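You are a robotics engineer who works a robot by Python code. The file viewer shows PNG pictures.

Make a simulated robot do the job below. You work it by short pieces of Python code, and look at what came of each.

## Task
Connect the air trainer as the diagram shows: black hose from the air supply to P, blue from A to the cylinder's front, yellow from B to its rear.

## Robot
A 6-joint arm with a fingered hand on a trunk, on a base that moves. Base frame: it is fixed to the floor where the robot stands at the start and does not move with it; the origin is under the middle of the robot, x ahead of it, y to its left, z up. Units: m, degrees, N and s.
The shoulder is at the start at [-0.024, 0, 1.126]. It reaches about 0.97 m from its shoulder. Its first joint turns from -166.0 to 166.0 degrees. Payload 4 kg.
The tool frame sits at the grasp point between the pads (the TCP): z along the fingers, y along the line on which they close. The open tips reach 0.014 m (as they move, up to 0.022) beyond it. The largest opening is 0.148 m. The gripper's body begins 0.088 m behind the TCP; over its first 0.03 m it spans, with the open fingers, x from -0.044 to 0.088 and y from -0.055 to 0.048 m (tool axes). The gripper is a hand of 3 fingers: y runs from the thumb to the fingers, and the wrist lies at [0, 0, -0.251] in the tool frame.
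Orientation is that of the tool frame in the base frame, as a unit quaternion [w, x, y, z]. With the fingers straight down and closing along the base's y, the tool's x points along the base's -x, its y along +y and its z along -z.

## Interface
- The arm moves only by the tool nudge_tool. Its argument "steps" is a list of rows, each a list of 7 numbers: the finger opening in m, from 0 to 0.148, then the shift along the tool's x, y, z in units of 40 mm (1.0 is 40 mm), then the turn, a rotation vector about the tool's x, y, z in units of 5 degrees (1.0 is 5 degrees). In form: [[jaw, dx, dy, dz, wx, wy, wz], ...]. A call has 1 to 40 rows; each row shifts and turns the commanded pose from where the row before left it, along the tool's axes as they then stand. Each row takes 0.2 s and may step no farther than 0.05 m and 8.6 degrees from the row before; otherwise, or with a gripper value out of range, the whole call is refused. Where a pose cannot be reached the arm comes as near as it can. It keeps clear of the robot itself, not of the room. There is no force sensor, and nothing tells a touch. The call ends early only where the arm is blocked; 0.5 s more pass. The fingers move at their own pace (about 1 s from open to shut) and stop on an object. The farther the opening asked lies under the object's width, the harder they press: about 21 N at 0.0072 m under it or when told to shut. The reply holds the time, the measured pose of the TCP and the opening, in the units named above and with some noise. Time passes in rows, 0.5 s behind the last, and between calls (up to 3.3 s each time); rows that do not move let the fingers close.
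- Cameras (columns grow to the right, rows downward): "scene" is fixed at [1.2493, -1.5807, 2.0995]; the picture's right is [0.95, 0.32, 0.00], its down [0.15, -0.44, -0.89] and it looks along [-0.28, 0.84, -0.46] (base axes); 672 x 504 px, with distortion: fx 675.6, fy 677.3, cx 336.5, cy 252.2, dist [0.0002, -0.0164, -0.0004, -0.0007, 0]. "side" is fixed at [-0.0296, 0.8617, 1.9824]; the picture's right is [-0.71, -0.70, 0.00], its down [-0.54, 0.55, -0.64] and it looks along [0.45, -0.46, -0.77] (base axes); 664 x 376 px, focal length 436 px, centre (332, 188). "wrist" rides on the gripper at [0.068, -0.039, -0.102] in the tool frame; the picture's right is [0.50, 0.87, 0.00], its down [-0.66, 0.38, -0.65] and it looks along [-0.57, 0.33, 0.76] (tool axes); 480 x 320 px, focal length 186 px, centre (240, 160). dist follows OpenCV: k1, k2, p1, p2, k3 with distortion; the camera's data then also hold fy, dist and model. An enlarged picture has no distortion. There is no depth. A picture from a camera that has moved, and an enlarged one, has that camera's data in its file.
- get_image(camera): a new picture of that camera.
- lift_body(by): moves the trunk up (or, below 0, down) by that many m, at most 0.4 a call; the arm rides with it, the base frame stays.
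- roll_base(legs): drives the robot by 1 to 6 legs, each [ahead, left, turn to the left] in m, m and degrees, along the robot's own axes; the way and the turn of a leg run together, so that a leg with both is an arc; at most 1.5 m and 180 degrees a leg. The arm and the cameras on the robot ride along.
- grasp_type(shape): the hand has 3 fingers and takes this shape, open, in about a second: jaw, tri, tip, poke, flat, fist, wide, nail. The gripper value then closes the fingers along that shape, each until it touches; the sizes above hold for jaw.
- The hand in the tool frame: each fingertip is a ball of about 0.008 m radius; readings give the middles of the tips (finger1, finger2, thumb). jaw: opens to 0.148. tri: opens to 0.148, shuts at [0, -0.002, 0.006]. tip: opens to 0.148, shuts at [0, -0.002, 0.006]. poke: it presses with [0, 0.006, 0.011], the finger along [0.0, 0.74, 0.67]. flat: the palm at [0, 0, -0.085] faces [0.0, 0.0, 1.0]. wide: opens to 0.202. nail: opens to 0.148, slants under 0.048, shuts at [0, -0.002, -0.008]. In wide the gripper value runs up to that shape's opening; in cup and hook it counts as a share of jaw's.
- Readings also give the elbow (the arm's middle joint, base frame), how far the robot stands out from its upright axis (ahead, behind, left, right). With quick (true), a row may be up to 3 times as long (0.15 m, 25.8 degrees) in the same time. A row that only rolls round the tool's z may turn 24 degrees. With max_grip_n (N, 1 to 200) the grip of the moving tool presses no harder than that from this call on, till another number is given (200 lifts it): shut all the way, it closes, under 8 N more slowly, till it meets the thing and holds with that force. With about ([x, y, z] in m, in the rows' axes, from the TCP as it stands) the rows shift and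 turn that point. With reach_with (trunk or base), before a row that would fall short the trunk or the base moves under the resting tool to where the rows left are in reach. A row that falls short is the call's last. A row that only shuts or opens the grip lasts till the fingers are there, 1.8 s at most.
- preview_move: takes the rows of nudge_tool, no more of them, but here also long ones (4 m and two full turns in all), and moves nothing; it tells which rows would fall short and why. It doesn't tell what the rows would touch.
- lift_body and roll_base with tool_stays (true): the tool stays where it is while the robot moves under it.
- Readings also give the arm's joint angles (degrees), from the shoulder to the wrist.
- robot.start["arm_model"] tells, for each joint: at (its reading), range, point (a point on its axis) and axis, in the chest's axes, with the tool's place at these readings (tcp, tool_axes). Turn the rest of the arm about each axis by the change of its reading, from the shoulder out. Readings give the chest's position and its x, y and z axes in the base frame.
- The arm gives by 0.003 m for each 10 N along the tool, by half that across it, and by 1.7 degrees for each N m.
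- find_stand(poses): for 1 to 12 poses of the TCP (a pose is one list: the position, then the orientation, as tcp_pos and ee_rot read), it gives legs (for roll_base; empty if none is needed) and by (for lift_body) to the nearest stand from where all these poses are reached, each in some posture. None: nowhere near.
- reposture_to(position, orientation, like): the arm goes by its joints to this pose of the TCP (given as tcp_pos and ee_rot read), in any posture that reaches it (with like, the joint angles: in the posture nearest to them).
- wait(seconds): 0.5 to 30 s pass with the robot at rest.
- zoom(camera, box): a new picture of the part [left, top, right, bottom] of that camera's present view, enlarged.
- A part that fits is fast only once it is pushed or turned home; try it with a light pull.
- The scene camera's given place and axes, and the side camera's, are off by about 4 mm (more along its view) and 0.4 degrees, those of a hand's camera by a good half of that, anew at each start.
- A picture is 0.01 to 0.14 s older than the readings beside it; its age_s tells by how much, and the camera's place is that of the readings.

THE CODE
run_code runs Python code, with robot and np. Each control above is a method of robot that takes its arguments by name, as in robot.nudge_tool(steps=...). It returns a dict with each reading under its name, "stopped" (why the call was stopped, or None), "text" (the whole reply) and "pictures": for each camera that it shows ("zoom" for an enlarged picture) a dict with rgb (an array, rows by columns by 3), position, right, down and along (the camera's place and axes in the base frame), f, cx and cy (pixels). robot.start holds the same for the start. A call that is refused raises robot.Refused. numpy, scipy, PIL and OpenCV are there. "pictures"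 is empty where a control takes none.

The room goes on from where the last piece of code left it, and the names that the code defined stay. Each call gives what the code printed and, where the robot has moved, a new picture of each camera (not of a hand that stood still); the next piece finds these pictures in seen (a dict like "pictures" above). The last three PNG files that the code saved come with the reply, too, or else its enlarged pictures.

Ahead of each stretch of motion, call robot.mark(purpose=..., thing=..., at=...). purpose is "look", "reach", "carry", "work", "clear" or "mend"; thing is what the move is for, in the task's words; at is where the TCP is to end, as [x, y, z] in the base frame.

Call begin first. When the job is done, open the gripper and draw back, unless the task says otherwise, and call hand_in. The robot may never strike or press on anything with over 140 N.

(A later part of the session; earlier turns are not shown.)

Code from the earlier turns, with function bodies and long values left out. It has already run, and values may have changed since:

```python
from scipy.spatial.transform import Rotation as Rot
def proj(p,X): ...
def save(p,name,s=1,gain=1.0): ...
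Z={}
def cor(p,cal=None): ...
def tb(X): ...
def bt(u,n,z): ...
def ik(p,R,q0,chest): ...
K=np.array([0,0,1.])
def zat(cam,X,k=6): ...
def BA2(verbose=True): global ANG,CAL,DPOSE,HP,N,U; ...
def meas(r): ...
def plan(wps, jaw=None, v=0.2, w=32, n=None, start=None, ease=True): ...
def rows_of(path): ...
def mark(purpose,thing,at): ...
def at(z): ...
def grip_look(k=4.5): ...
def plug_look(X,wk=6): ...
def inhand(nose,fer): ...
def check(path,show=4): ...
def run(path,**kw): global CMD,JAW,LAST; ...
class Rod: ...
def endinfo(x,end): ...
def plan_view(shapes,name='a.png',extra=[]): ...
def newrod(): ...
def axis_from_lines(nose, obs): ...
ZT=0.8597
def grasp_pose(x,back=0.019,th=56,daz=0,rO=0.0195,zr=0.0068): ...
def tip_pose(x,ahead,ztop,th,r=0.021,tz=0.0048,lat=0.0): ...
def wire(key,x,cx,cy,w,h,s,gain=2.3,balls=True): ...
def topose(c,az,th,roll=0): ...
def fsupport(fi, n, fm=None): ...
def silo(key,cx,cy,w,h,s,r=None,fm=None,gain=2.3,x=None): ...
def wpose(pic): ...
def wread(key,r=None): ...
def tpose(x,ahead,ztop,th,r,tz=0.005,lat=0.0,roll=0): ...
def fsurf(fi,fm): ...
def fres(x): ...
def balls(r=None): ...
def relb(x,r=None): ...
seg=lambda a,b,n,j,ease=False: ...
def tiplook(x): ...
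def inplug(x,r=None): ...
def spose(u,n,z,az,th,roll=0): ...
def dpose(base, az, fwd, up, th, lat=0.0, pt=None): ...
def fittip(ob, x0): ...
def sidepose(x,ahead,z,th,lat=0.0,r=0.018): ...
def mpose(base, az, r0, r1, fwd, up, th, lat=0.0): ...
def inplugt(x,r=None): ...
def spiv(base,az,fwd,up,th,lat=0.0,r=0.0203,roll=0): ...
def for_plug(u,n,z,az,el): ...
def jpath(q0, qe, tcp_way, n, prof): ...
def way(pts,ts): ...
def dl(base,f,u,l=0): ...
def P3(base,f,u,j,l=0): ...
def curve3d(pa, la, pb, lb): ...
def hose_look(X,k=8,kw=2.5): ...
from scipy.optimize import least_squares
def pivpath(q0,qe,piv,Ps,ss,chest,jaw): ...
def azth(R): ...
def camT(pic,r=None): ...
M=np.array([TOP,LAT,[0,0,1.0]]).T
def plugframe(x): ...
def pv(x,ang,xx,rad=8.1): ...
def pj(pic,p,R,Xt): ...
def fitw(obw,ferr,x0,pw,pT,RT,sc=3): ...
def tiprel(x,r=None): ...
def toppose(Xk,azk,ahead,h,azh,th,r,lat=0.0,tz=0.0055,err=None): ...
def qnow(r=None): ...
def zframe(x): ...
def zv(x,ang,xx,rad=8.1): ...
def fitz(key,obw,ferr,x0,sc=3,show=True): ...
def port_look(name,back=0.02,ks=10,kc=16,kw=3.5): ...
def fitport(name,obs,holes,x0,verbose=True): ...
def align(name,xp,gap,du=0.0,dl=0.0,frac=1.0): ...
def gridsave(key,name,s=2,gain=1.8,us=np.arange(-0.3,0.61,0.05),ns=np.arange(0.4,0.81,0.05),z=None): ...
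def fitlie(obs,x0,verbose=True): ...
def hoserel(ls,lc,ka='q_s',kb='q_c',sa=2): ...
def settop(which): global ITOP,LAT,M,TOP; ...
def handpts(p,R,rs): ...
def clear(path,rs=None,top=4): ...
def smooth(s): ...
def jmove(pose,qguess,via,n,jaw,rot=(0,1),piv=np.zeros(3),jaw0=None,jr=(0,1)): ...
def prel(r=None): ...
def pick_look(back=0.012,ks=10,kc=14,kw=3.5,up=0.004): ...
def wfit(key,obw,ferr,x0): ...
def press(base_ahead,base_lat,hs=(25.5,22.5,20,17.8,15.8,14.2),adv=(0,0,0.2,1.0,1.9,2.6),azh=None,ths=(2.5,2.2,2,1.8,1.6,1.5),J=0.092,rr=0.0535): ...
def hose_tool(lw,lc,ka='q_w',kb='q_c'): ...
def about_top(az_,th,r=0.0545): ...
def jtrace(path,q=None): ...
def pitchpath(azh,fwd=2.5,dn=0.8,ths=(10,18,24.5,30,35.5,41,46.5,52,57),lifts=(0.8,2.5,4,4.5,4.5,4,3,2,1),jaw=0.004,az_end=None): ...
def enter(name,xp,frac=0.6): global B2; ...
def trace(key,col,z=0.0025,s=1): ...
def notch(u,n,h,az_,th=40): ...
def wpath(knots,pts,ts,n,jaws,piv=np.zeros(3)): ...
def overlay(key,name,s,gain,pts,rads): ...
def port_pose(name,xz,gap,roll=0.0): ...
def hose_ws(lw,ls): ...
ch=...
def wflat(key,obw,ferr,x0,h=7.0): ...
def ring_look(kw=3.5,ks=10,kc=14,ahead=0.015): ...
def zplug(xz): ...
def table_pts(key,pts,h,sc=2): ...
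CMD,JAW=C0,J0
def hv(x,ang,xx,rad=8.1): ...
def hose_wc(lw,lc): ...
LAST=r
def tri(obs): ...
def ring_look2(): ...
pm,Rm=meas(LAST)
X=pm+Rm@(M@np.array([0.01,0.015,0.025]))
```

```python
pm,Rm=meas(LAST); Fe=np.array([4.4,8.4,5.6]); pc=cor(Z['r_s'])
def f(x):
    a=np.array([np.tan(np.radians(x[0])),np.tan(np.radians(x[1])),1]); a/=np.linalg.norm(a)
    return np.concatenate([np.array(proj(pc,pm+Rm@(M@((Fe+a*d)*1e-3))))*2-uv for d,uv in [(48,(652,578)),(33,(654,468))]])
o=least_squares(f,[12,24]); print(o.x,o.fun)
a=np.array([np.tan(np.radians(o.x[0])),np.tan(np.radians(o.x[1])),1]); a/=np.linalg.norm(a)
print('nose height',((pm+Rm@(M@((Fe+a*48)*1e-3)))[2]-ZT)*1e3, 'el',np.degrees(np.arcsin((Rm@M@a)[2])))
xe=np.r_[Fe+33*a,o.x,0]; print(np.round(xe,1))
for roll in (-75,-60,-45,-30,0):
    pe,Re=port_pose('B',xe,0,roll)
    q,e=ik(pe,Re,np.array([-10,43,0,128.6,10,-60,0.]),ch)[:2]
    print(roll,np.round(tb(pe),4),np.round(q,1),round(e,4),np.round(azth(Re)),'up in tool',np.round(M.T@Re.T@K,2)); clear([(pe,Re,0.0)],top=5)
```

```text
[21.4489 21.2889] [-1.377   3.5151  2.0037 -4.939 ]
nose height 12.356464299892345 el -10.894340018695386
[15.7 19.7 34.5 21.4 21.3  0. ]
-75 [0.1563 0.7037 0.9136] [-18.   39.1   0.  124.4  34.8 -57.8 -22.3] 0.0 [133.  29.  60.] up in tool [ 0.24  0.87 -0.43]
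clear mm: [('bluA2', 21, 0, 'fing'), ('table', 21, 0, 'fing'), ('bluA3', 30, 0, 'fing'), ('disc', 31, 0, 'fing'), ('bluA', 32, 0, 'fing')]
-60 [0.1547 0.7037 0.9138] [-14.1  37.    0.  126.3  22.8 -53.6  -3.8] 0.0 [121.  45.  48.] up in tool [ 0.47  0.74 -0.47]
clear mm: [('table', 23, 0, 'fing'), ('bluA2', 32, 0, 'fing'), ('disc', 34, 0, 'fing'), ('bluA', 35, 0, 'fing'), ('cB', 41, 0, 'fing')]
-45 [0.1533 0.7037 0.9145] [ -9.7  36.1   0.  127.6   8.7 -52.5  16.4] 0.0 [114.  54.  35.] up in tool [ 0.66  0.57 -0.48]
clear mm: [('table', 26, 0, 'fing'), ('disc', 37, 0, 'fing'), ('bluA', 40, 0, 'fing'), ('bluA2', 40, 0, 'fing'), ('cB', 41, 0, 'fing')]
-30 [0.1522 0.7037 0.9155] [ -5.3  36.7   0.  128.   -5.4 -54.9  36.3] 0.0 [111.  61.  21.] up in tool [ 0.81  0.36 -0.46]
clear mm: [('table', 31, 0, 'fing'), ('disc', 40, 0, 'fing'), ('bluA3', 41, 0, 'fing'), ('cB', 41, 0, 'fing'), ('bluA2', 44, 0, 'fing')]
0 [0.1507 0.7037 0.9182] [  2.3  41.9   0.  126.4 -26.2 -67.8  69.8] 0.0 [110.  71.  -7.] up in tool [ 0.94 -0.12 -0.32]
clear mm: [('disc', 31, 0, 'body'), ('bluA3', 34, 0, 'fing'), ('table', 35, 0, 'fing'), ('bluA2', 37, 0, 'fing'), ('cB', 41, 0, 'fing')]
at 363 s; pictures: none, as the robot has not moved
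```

```python
pe,Re=port_pose('B',xe,22,-52); qe=ik(pe,Re,np.array([-10,43,0,128.6,10,-60,0.]),ch)[0]; print(np.round(qe,1),np.round(tb(pe),4))
pts=[bt(0.028,0.572,ZT+0.058),bt(0.078,0.592,ZT+0.103),bt(0.140,0.645,ZT+0.098),pe]
JAW=0.0
cp=wpath([(61,54,-96),(45,16,-70),(25,-32,-22),qe[4:]],pts,[0.2,0.46,0.75,1.0],24,[0,0,0,0])
ap=zframe(xe)[0]
for p,R,j in cp:
    aw=R@M@ap; nose=p+R@(M@((xe[:3]+15*ap)*1e-3))
    print(np.round(tb(p)*1e3-[0,0,ZT*1e3]),'plug az/el',round(np.degrees(np.arctan2(aw@N,aw@U))%360),round(np.degrees(np.arcsin(aw[2]))),'nose',np.round(tb(nose)*1e3-[0,0,ZT*1e3]),'up',np.round(M.T@R.T@K,2))
clear(cp,top=7)
print(robot.preview_move(steps=rows_of(cp))['text'][:300])
```

```text
[-12.5  35.5   0.  131.   15.6 -55.6   7.7] [0.154  0.6817 0.9141]
end q [-12.5  35.5   0.  131.   15.6 -55.6   7.7] max step [1.7 3.8 0.  2.6 3.2 7.5 7.6] row mm/deg [5.0, 8.0, 10.0, 10.0, 9.0, 11.0, 12.0, 13.0, 13.0, 12.0, 10.0, 11.0, 12.0, 13.0, 13.0, 13.0, 11.0, 9.0, 9.0, 11.0, 13.0, 12.0, 10.0, 5.0] [1.0, 3.0, 4.0, 4.0, 4.0, 5.0, 6.0, 7.0, 7.0, 7.0, 6.0, 6.0, 6.0, 7.0, 7.0, 6.0, 6.0, 5.0, 5.0, 5.0, 5.0, 4.0, 3.0, 2.0]
[ 15. 567.  25.] plug az/el 172 -11 nose [-40. 581.  16.] up [ 0.83  0.02 -0.56]
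[ 18. 568.  33.] plug az/el 172 -13 nose [-38. 581.  23.] up [ 0.81  0.05 -0.59]
[ 21. 569.  42.] plug az/el 172 -15 nose [-34. 582.  31.] up [ 0.78  0.09 -0.63]
[ 25. 571.  51.] plug az/el 171 -17 nose [-30. 584.  38.] up [ 0.73  0.13 -0.67]
[ 29. 572.  60.] plug az/el 171 -19 nose [-25. 586.  44.] up [ 0.69  0.16 -0.71]
[ 34. 574.  68.] plug az/el 169 -23 nose [-18. 589.  50.] up [ 0.63  0.19 -0.76]
[ 42. 577.  78.] plug az/el 165 -27 nose [ -9. 594.  56.] up [ 0.55  0.21 -0.81]
[ 50. 580.  87.] plug az/el 160 -31 nose [  3. 601.  62.] up [ 0.46  0.24 -0.85]
[ 60. 584.  95.] plug az/el 153 -34 nose [ 16. 609.  68.] up [ 0.37  0.27 -0.89]
[ 69. 588. 101.] plug az/el 146 -35 nose [ 29. 618.  72.] up [ 0.3   0.32 -0.9 ]
[ 78. 592. 103.] plug az/el 139 -36 nose [ 42. 626.  74.] up [ 0.23  0.36 -0.9 ]
[ 87. 597. 103.] plug az/el 132 -35 nose [ 55. 635.  74.] up [ 0.18  0.41 -0.89]
[ 97. 604. 103.] plug az/el 125 -34 nose [ 69. 647.  76.] up [ 0.15  0.47 -0.87]
[108. 612. 102.] plug az/el 118 -31 nose [ 84. 659.  78.] up [ 0.13  0.53 -0.84]
[118. 621. 101.] plug az/el 112 -27 nose [ 99. 671.  81.] up [ 0.14  0.59 -0.8 ]
[127. 629. 100.] plug az/el 107 -22 nose [112. 682.  84.] up [ 0.17  0.64 -0.75]
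[135. 638.  99.] plug az/el 103 -18 nose [123. 693.  87.] up [ 0.21  0.68 -0.7 ]
[140. 645.  98.] plug az/el 101 -14 nose [131. 701.  90.] up [ 0.26  0.7  -0.66]
[144. 652.  94.] plug az/el 98 -11 nose [137. 709.  89.] up [ 0.32  0.72 -0.62]
[147. 660.  86.] plug az/el 96 -8 nose [142. 717.  85.] up [ 0.39  0.72 -0.58]
[150. 668.  77.] plug az/el 94 -5 nose [148. 725.  78.] up [ 0.45  0.71 -0.55]
[152. 674.  67.] plug az/el 92 -2 nose [152. 732.  70.] up [ 0.51  0.69 -0.52]
[153. 679.  59.] plug az/el 91 -1 nose [155. 737.  64.] up [ 0.56  0.67 -0.49]
[154. 682.  54.] plug az/el 90 0 nose [157. 739.  60.] up [ 0.58  0.66 -0.48]
clear mm: [('table', 9, 0, 'fing'), ('disc', 22, 23, 'fing'), ('bluA3', 38, 0, 'body'), ('bluA2', 40, 23, 'fing'), ('blk2', 42, 0, 'fing'), ('bluA', 52, 23, 'fing'), ('cB', 63, 23, 'fing')]
every row is in reach
fingertips at the last pose, as now bent (base frame): [[0.555, 0.438, 0.918], [0.567, 0.424, 0.915], [0.556, 0.429, 0.909]]
at 363 s; pictures: scene, wrist, side
```

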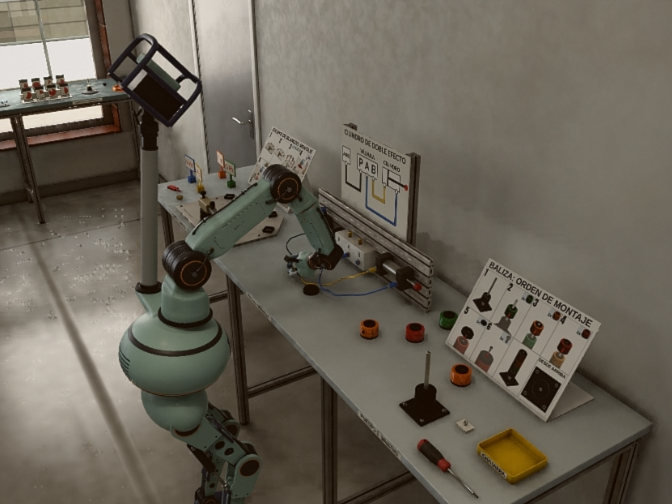

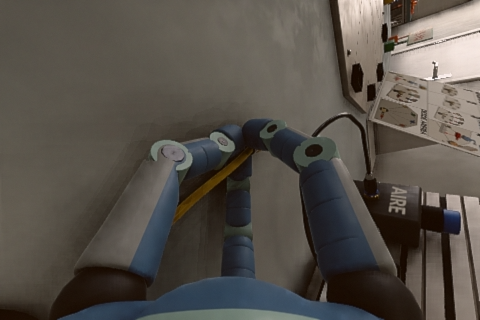

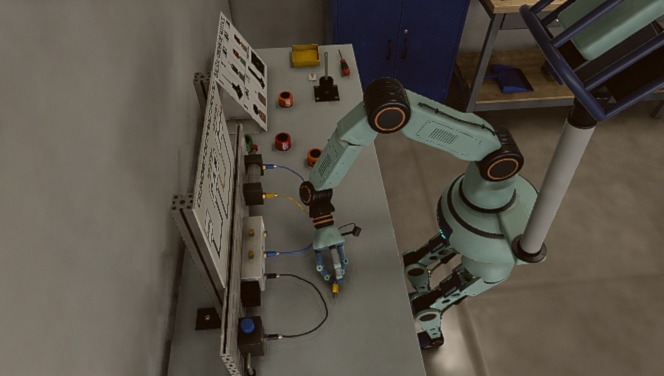

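```python
mark('carry','other plug of the yellow hose to port B',cp[-1][0])
r=run(cp[:4],quick=True,max_grip_n=4)
ring_look2()
```

```text
t 364.3 stopped None tcp [ 24.8092 572.6541 912.1   ] err mm [0.0845 1.9073 1.0822] err deg [0.03 0.24 0.06]
 grip 0.0 tips(top,lat,z) [[10.3, -0.4, 6.3], [-5.6, 9.8, 5.9], [-1.5, -2.8, 5.6]] q [-2.2, 37.0, 0.0, 107.4, 62.2, 56.7, -95.9]
at 364 s; pictures: scene, wrist, side, a.png, b.png, c.png
```

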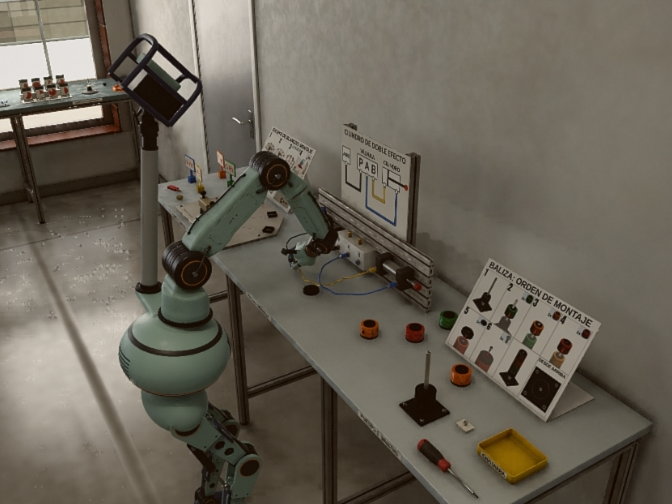

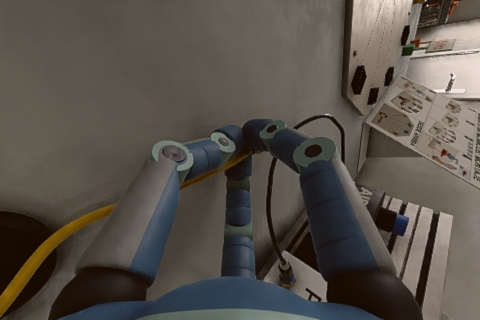

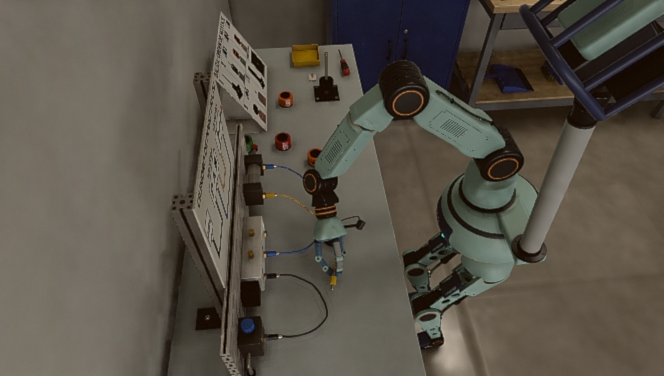

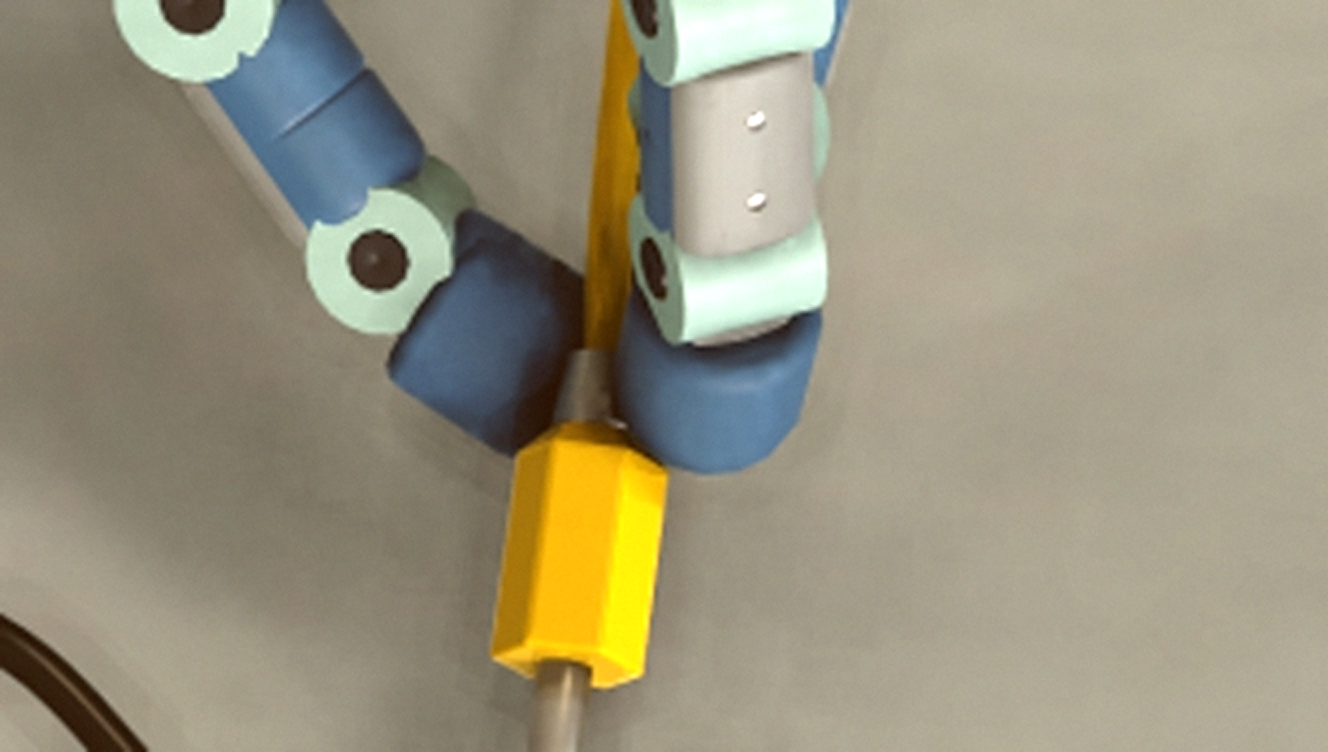

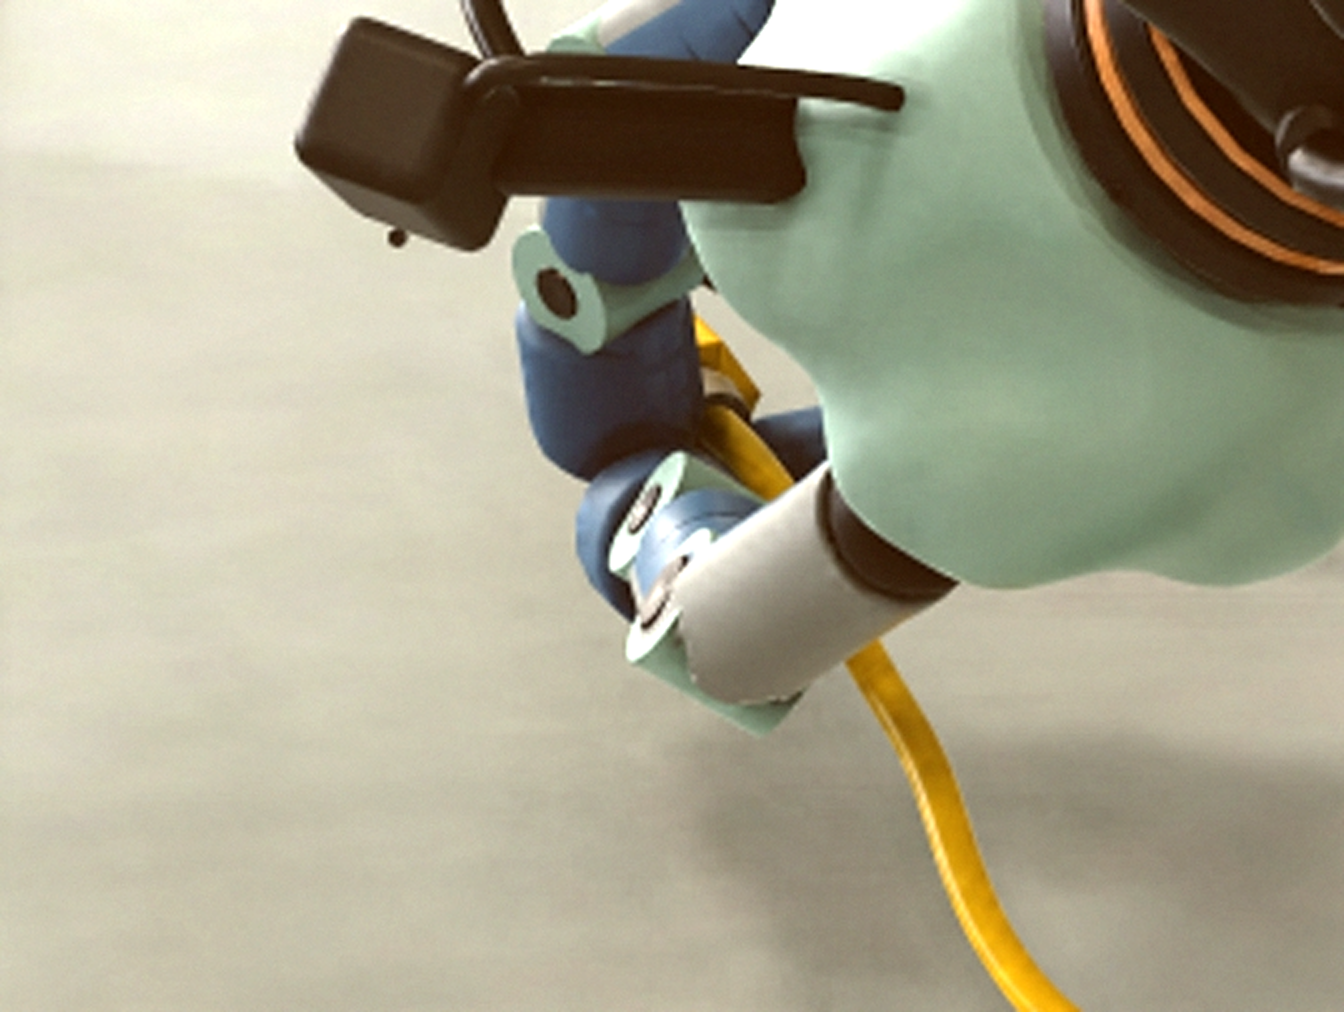

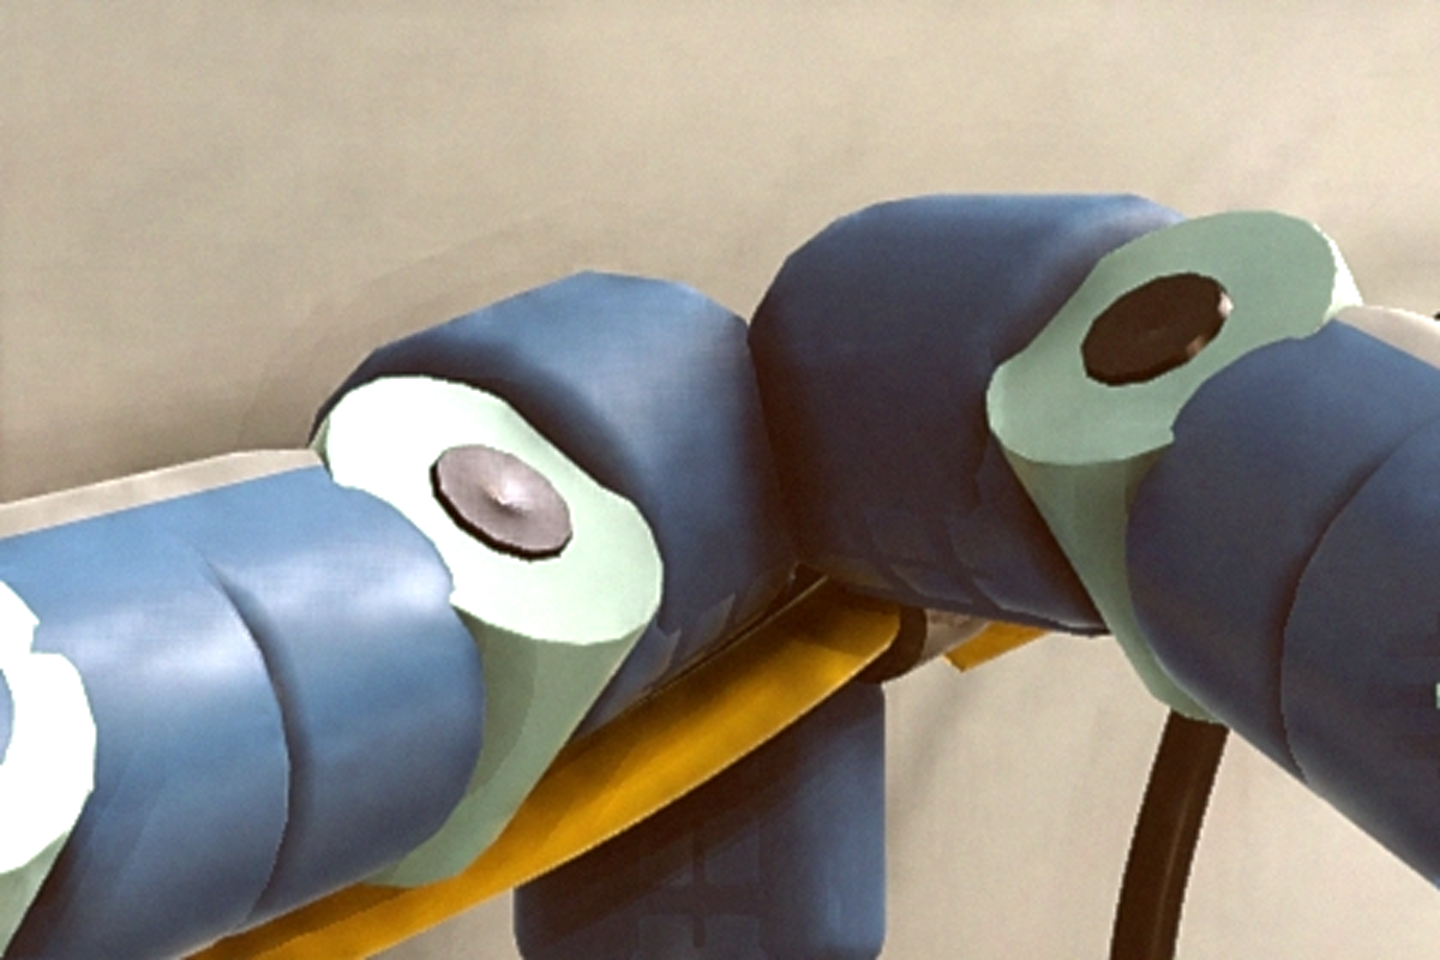

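```python
Fe,e=tri({'q_w':(868,620),'q_c':(719,420),'q_s':(603,352)}); print(Fe,e)
pm,Rm=meas(LAST); X=pm+Rm@(M@np.array([0.012,0.018,0.028]))
Z['r_s']=zat('side',X,11); Z['r_c']=zat('scene',bt(0.1,0.6,ZT+0.03),5); Z['o_s']=zat('side',bt(0.1,0.63,ZT+0.03),3.5)
save(Z['r_s'],'a.png',2,2.0); save(Z['r_c'],'b.png',2,2.2); save(Z['o_s'],'c.png',2,2.0)
```

```text
[4.6 8.2 6.1] [ 1.7 -3.9  2.8  3.4 -4.5 -3.8]
at 364 s; pictures: a.png, b.png, c.png
```

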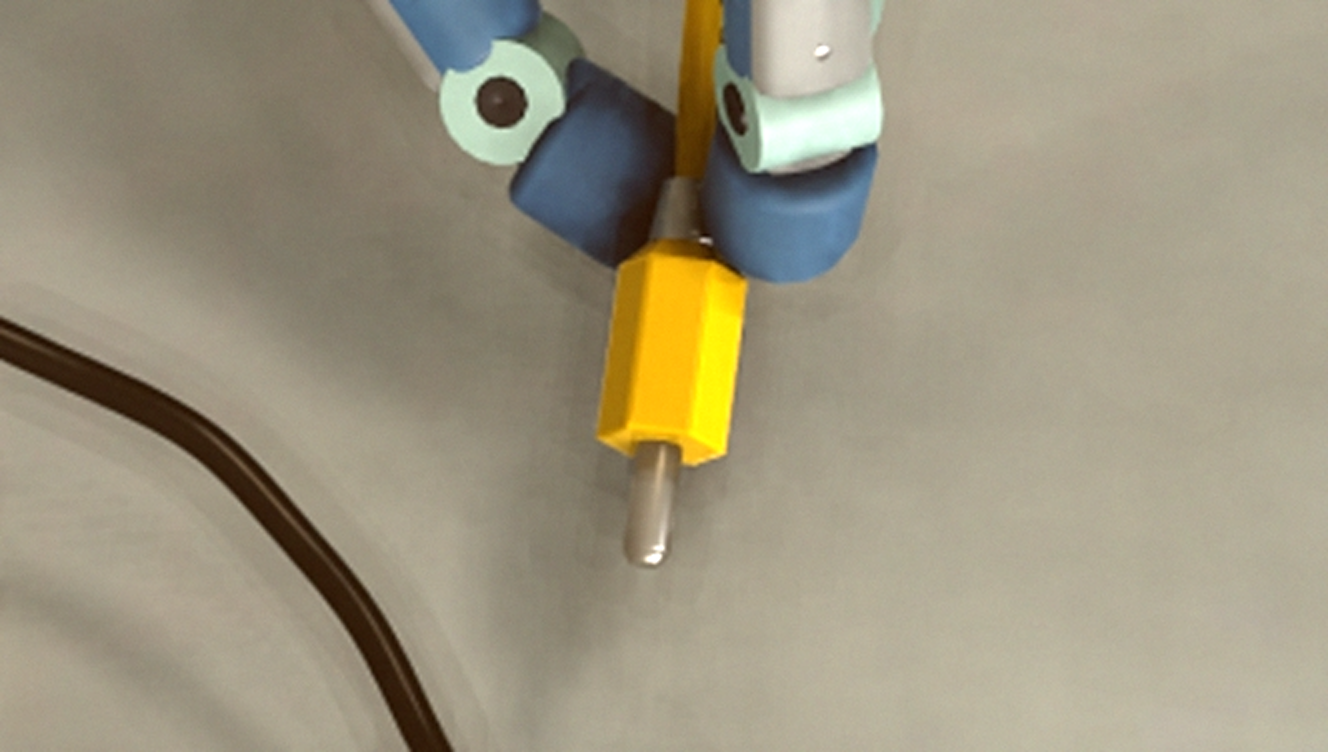

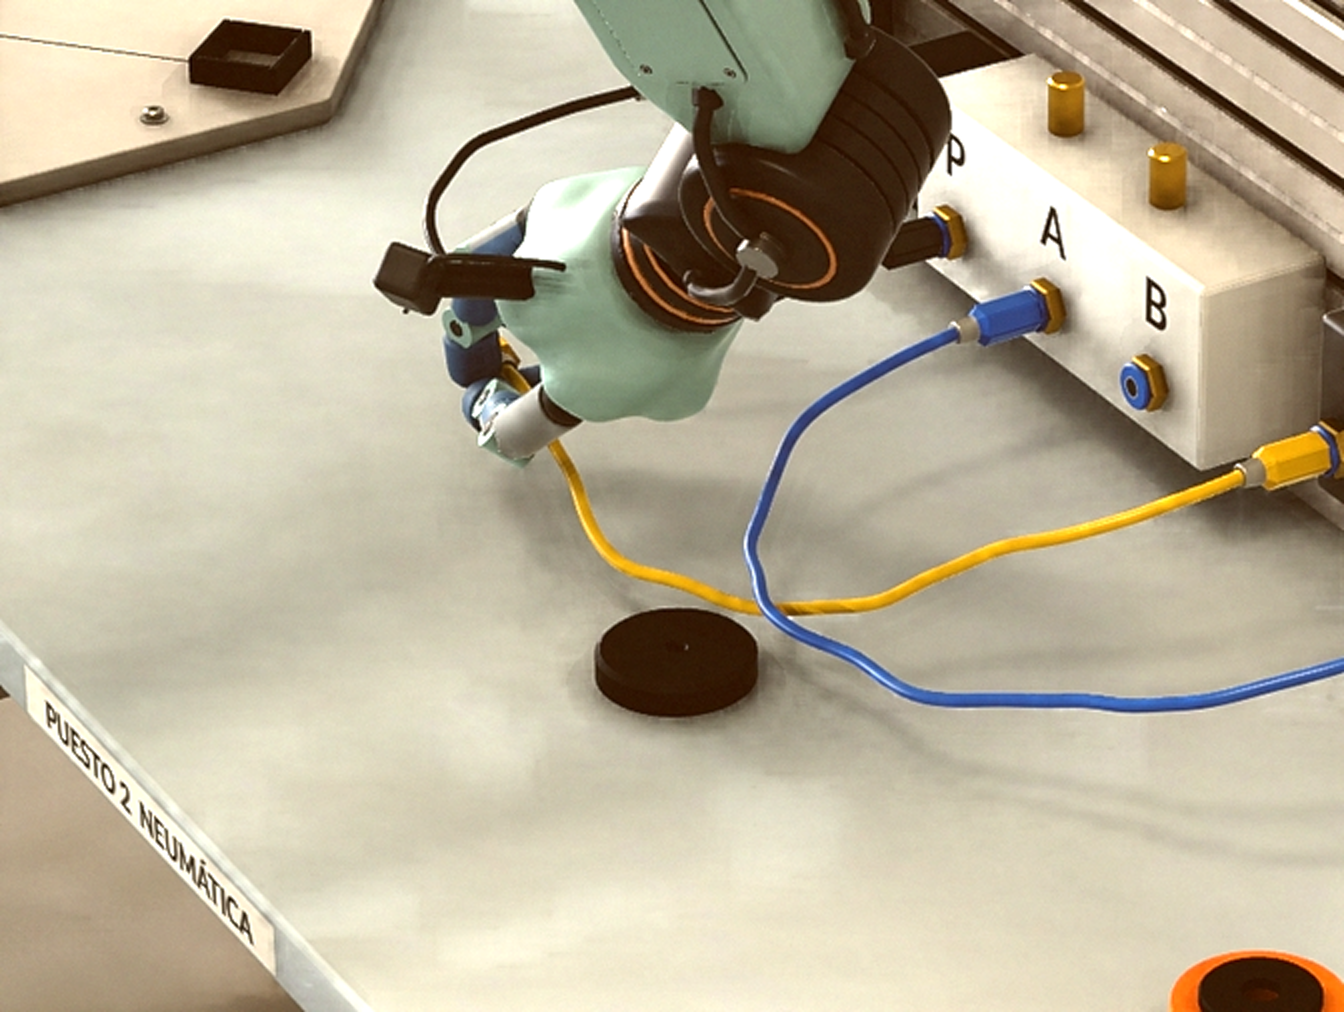

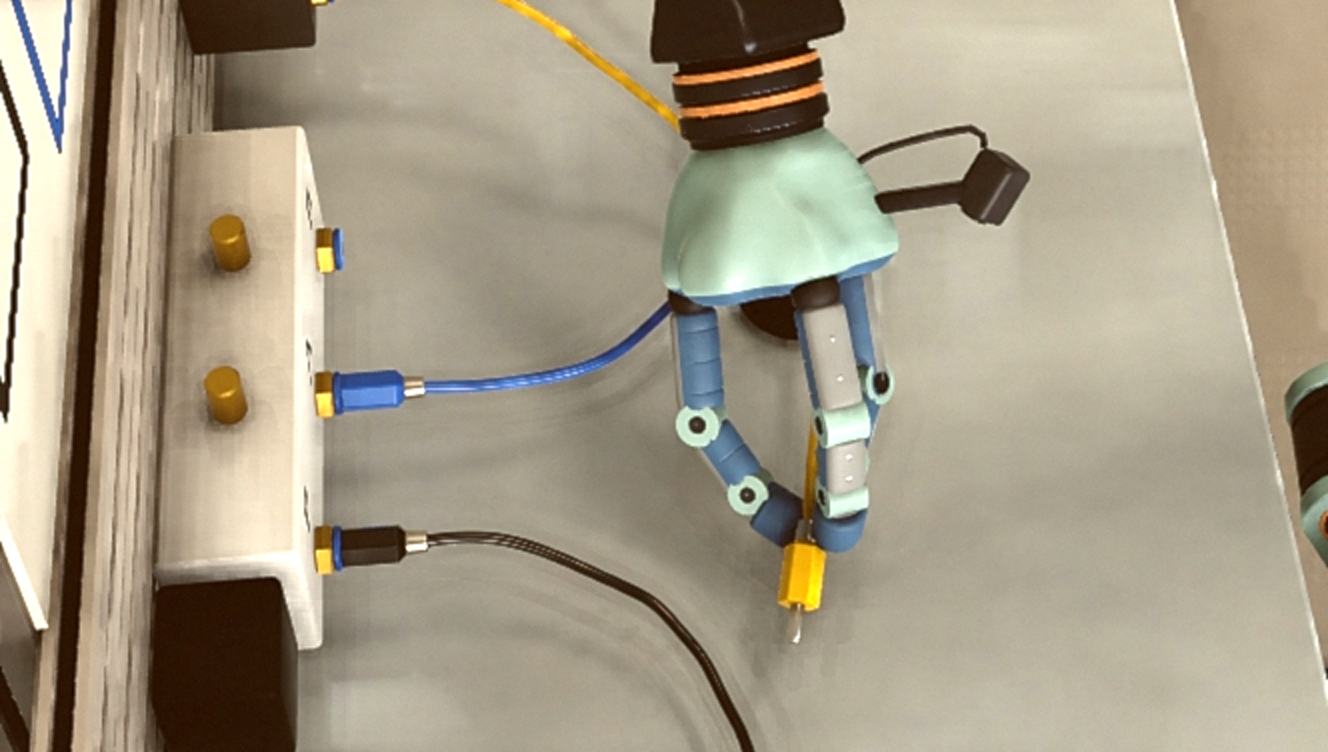

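```python
pc=cor(Z['r_s'])
def f(x):
    a=np.array([np.tan(np.radians(x[0])),np.tan(np.radians(x[1])),1]); a/=np.linalg.norm(a)
    return np.concatenate([np.array(proj(pc,pm+Rm@(M@((Fe+a*d)*1e-3))))*2-uv for d,uv in [(48,(647,558)),(33,(662,443))]])
o=least_squares(f,[20,24]); print(o.x,o.fun)
a=np.array([np.tan(np.radians(o.x[0])),np.tan(np.radians(o.x[1])),1]); a/=np.linalg.norm(a)
xe=np.r_[Fe+33*a,o.x,0]; print(np.round(xe,1))
pe,Re=port_pose('B',xe,24,-50); qe=ik(pe,Re,np.array([-10,43,0,128.6,10,-60,0.]),ch)[0]; print(np.round(qe,1),np.round(tb(pe),4))
pts=[bt(0.078,0.588,ZT+0.103),bt(0.142,0.640,ZT+0.100),pe]
cp=wpath([(44,17,-68),(22,-29,-18),qe[4:]],pts,[0.36,0.70,1.0],22,[0,0,0])
ap=zframe(xe)[0]
for p,R,j in cp[1::2]:
    aw=R@M@ap; nose=p+R@(M@((xe[:3]+15*ap)*1e-3))
    print(np.round(tb(p)*1e3-[0,0,ZT*1e3]),'plug az/el',round(np.degrees(np.arctan2(aw@N,aw@U))%360),round(np.degrees(np.arcsin(aw[2]))),'nose',np.round(tb(nose)*1e3-[0,0,ZT*1e3]),'up',np.round(M.T@R.T@K,2))
clear(cp,top=7)
print(robot.preview_move(steps=rows_of(cp))['text'][:100])
```

```text
[18.7127 23.2461] [ 1.1895  2.8433 -1.7699 -3.8611]
[14.4 20.6 35.1 18.7 23.2  0. ]
[ -9.6  35.3   0.  132.1   7.1 -56.5  12.2] [0.1546 0.6791 0.9144]
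end q [ -9.6  35.3   0.  132.1   7.1 -56.5  12.2] max step [1.5 3.5 0.  2.3 3.1 6.6 7.5] row mm/deg [6.0, 9.0, 11.0, 12.0, 12.0, 11.0, 10.0, 9.0, 10.0, 12.0, 13.0, 13.0, 12.0, 11.0, 9.0, 8.0, 10.0, 11.0, 12.0, 11.0, 9.0, 5.0] [3.0, 4.0, 5.0, 6.0, 6.0, 6.0, 5.0, 5.0, 5.0, 6.0, 6.0, 6.0, 6.0, 6.0, 5.0, 4.0, 4.0, 4.0, 4.0, 4.0, 3.0, 1.0]
[ 33. 572.  64.] plug az/el 165 -24 nose [-19. 590.  44.] up [ 0.65  0.15 -0.74]
[ 46. 576.  82.] plug az/el 158 -31 nose [ -1. 599.  56.] up [ 0.51  0.19 -0.84]
[ 63. 582.  97.] plug az/el 147 -35 nose [ 22. 611.  67.] up [ 0.36  0.27 -0.89]
[ 79. 588. 103.] plug az/el 134 -36 nose [ 45. 625.  73.] up [ 0.24  0.35 -0.91]
[ 97. 599. 103.] plug az/el 121 -34 nose [ 71. 643.  75.] up [ 0.17  0.44 -0.88]
[118. 614. 102.] plug az/el 109 -28 nose [100. 665.  80.] up [ 0.17  0.54 -0.82]
[135. 630. 101.] plug az/el 101 -20 nose [125. 685.  86.] up [ 0.23  0.63 -0.74]
[144. 644.  99.] plug az/el 96 -13 nose [138. 701.  91.] up [ 0.33  0.68 -0.66]
[149. 659.  85.] plug az/el 93 -7 nose [147. 717.  83.] up [ 0.44  0.69 -0.58]
[153. 672.  66.] plug az/el 91 -2 nose [154. 730.  69.] up [ 0.55  0.66 -0.51]
[155. 679.  55.] plug az/el 90 0 nose [157. 737.  60.] up [ 0.61  0.63 -0.48]
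clear mm: [('disc', 20, 21, 'fing'), ('table', 25, 21, 'fing'), ('bluA2', 44, 21, 'fing'), ('bluA3', 46, 21, 'fing'), ('blk2', 47, 0, 'fing'), ('bluA', 56, 21, 'fing'), ('cB', 66, 21, 'fing')]
every row is in reach
fingertips at the last pose, as now bent (base frame): [[0.554, 0.436, 0.918],
at 364 s; pictures: scene, wrist, side
```

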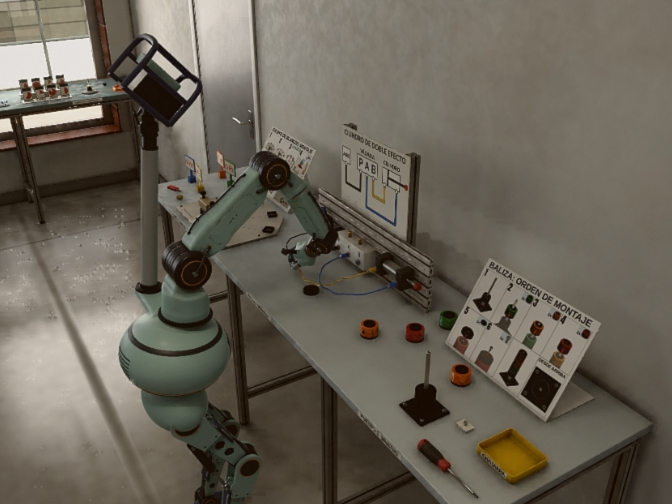

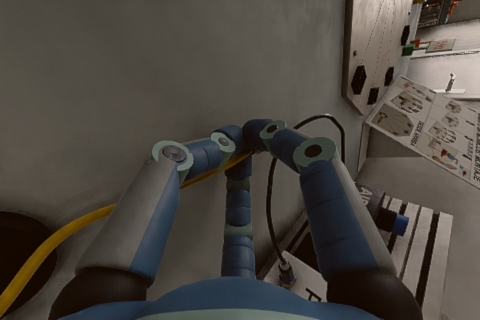

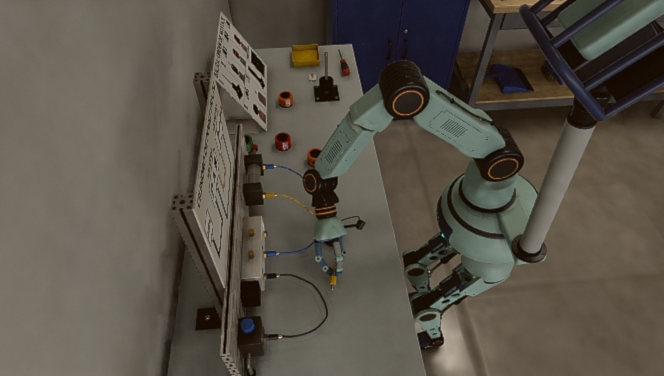

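```python
pts=[bt(0.078,0.588,ZT+0.095),bt(0.142,0.640,ZT+0.092),pe]
cp=wpath([(44,17,-68),(22,-29,-18),qe[4:]],pts,[0.36,0.70,1.0],22,[0,0,0])
mark('carry','other plug of the yellow hose to port B',cp[-1][0])
r=run(cp,quick=True,max_grip_n=4)
port_look('B',0.035,8,14,3)
```

```text
end q [ -9.6  35.3   0.  132.1   7.1 -56.5  12.2] max step [1.5 3.3 0.  2.3 3.1 6.6 7.5] row mm/deg [6.0, 8.0, 10.0, 11.0, 11.0, 11.0, 10.0, 9.0, 10.0, 12.0, 13.0, 13.0, 12.0, 11.0, 9.0, 8.0, 9.0, 10.0, 11.0, 10.0, 8.0, 4.0] [3.0, 4.0, 5.0, 6.0, 6.0, 6.0, 5.0, 5.0, 5.0, 6.0, 6.0, 6.0, 6.0, 6.0, 5.0, 4.0, 5.0, 5.0, 4.0, 4.0, 3.0, 2.0]
t 369.2 stopped None tcp [153.3357 679.5969 916.2   ] err mm [-1.2497  0.4548  1.7552] err deg [-0.03 -0.01  0.22]
 grip 0.0 tips(top,lat,z) [[10.3, -0.4, 6.3], [-5.6, 9.8, 5.9], [-1.5, -2.8, 5.6]] q [-9.9, 35.0, 0.0, 131.9, 7.2, -56.0, 12.2]
at 369 s; pictures: scene, wrist, side, a.png, b.png, c.png
```

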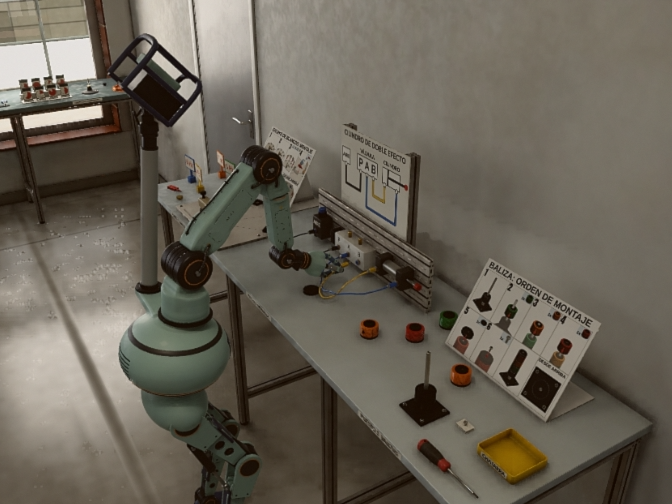

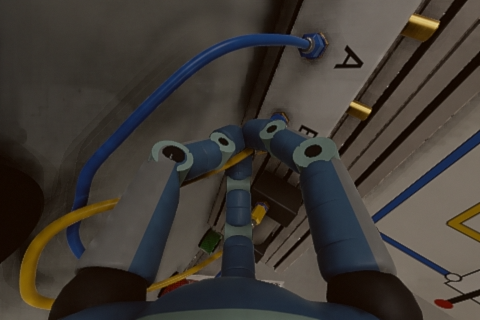

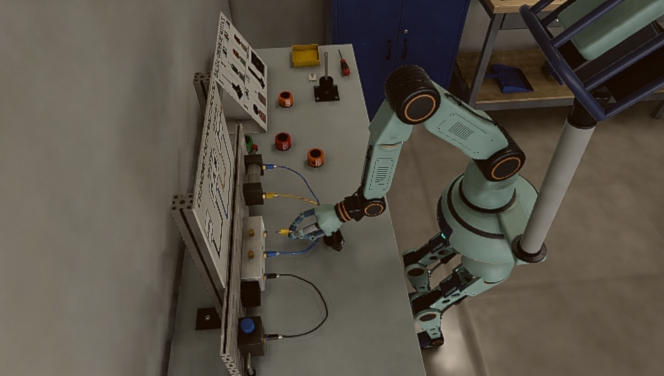

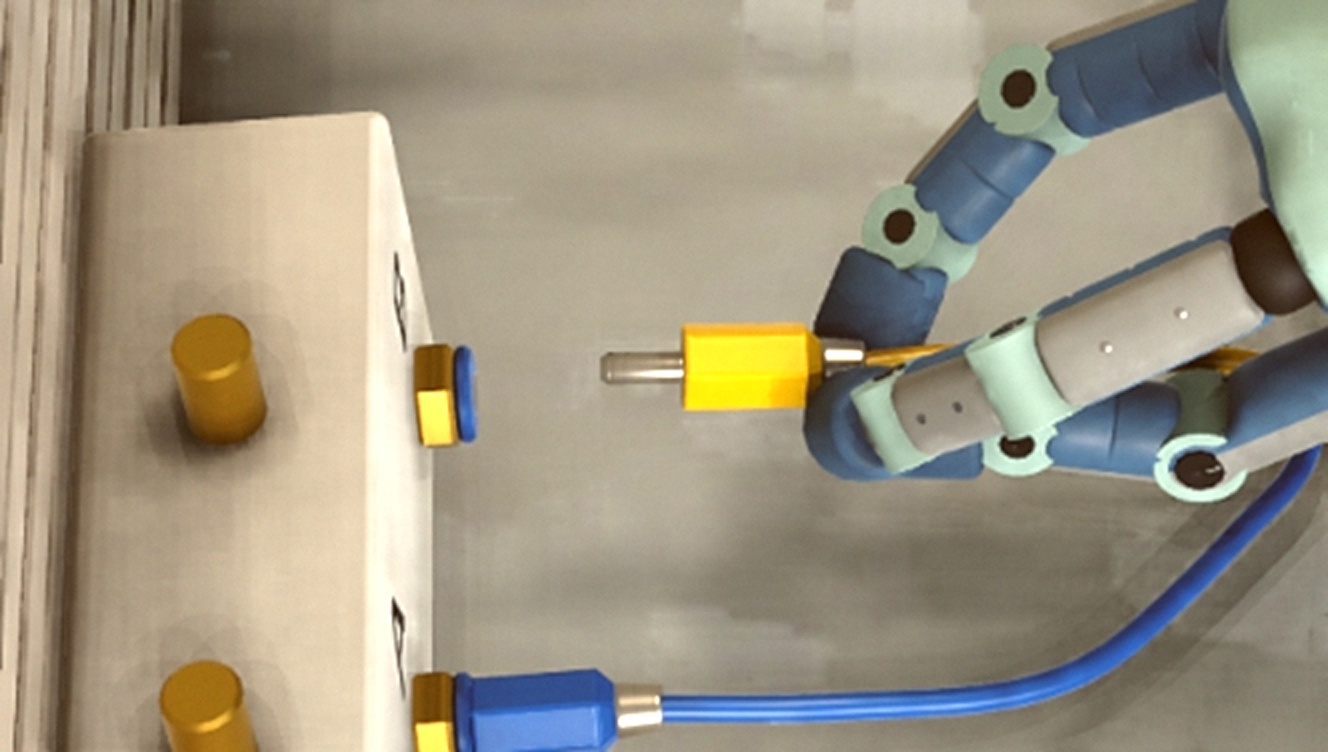

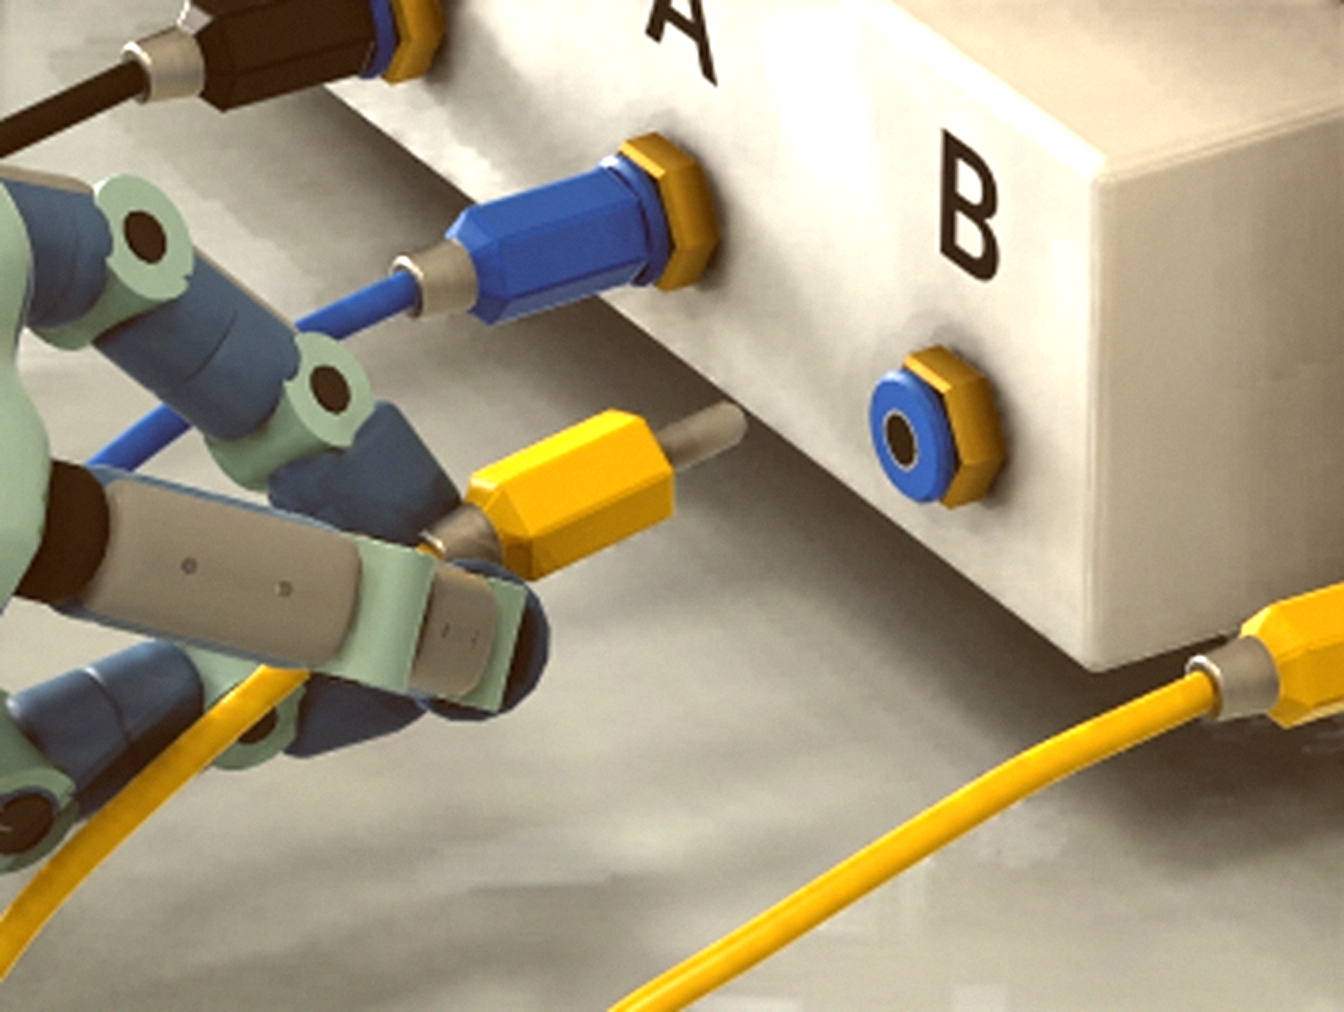

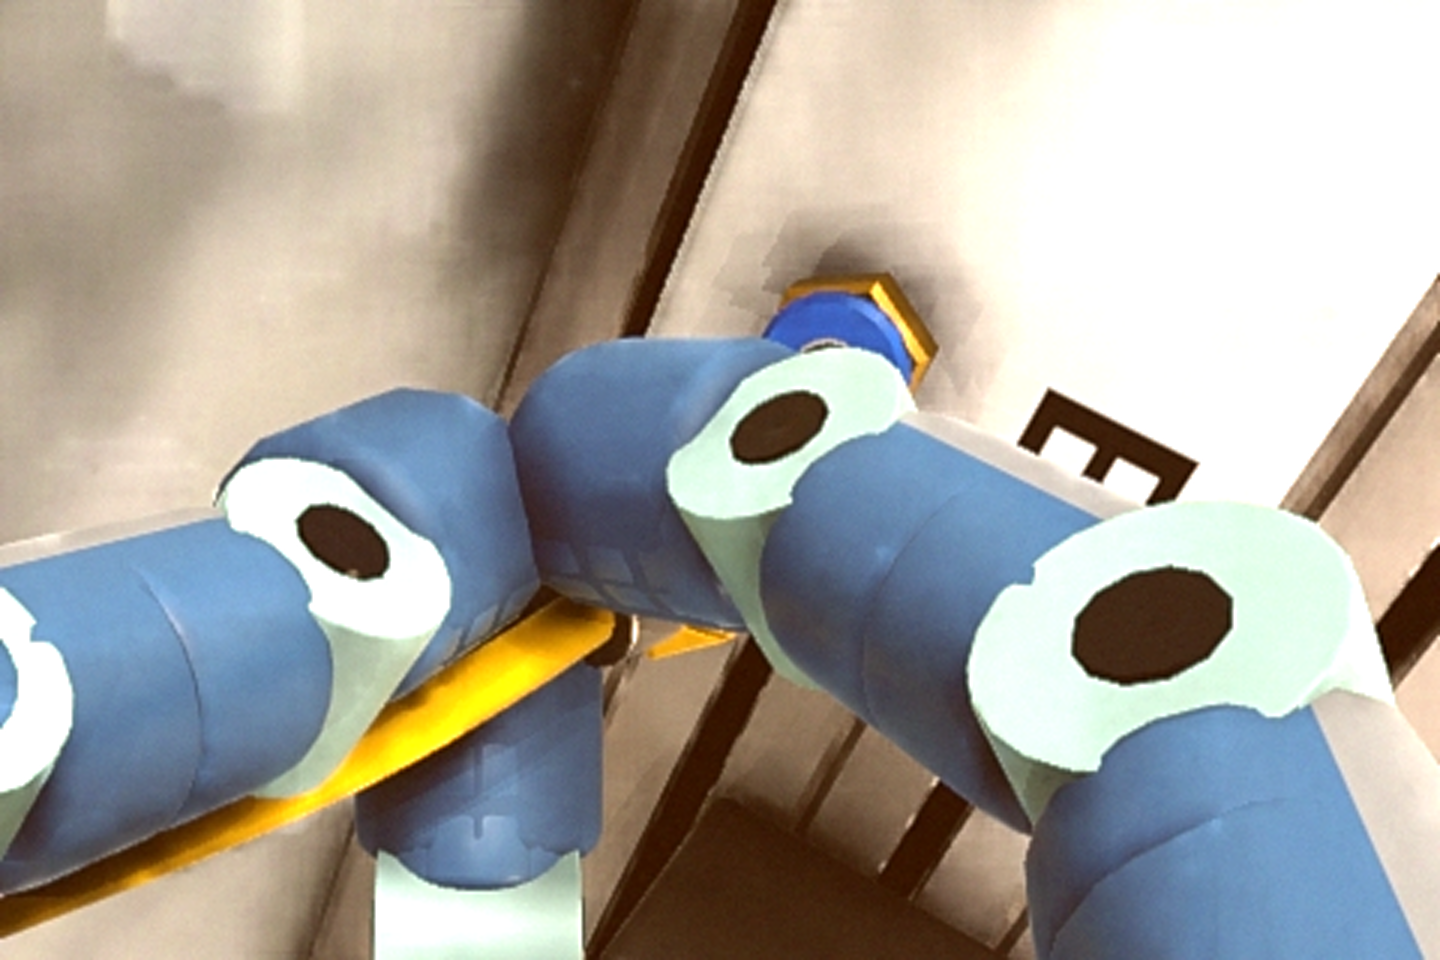

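```python
obs={'q_c':[(0,15,0,738,420),(0,0,0,642,460),(0,-22,0,502,528)],
     'q_s':[(0,15,0,601,368),(0,0,0,684,367),(0,-22,0,806,365)]}
holes={'q_c':(901,440),'q_s':(471,394)}
xp=fitport('B',obs,holes,[5,0,-38,8,0,0])
w=align('B',xp,5.0); print(np.round(tb(w[0])-tb(CMD[0]),4),np.degrees(Rot.from_matrix(w[1]@CMD[1].T).magnitude()))
pa=plan([w],0,v=0.04,w=12); jtrace(pa); clear(pa,top=6); print(len(pa))
```

```text
offsets px {'q_c': array([1. , 2.3]), 'q_s': array([-1.4,  2.9])} rms 2.34
hex front (up,lat,n) [  6.7  -1.9 -39. ] tilt up/lat [ 8.1 -1.4] roll 0.0 nose [  8.8  -2.3 -24.1]
[ 0.0009  0.0178 -0.0006] 8.207831691660077
end q [ -9.5  32.2   0.  126.5  10.1 -39.9  10.2] max step [0.3 0.8 0.  1.4 0.8 4.2 0.5]
clear mm: [('disc', 21, 0, 'fing'), ('table', 26, 0, 'fing'), ('bluA2', 40, 5, 'fing'), ('bluA', 42, 5, 'fing'), ('bluA3', 46, 0, 'fing'), ('cB', 48, 5, 'fing')]
6
at 369 s; pictures: none, as the robot has not moved
```

```python
mark('carry','other plug of the yellow hose to port B',pa[-1][0])
r=run(pa,max_grip_n=4)
port_look('B',0.018,12,22,4.5)
```

```text
t 370.6 stopped None tcp [155.6558 697.2785 915.5   ] err mm [0.1959 0.3692 1.6237] err deg [-0.15  0.15  0.12]
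 grip 0.0 tips(top,lat,z) [[10.3, -0.4, 6.3], [-5.6, 9.8, 5.9], [-1.5, -2.8, 5.6]] q [-9.5, 31.9, 0.0, 126.5, 10.0, -39.4, 10.3]
at 373 s; pictures: scene, wrist, side, a.png, b.png, c.png
```

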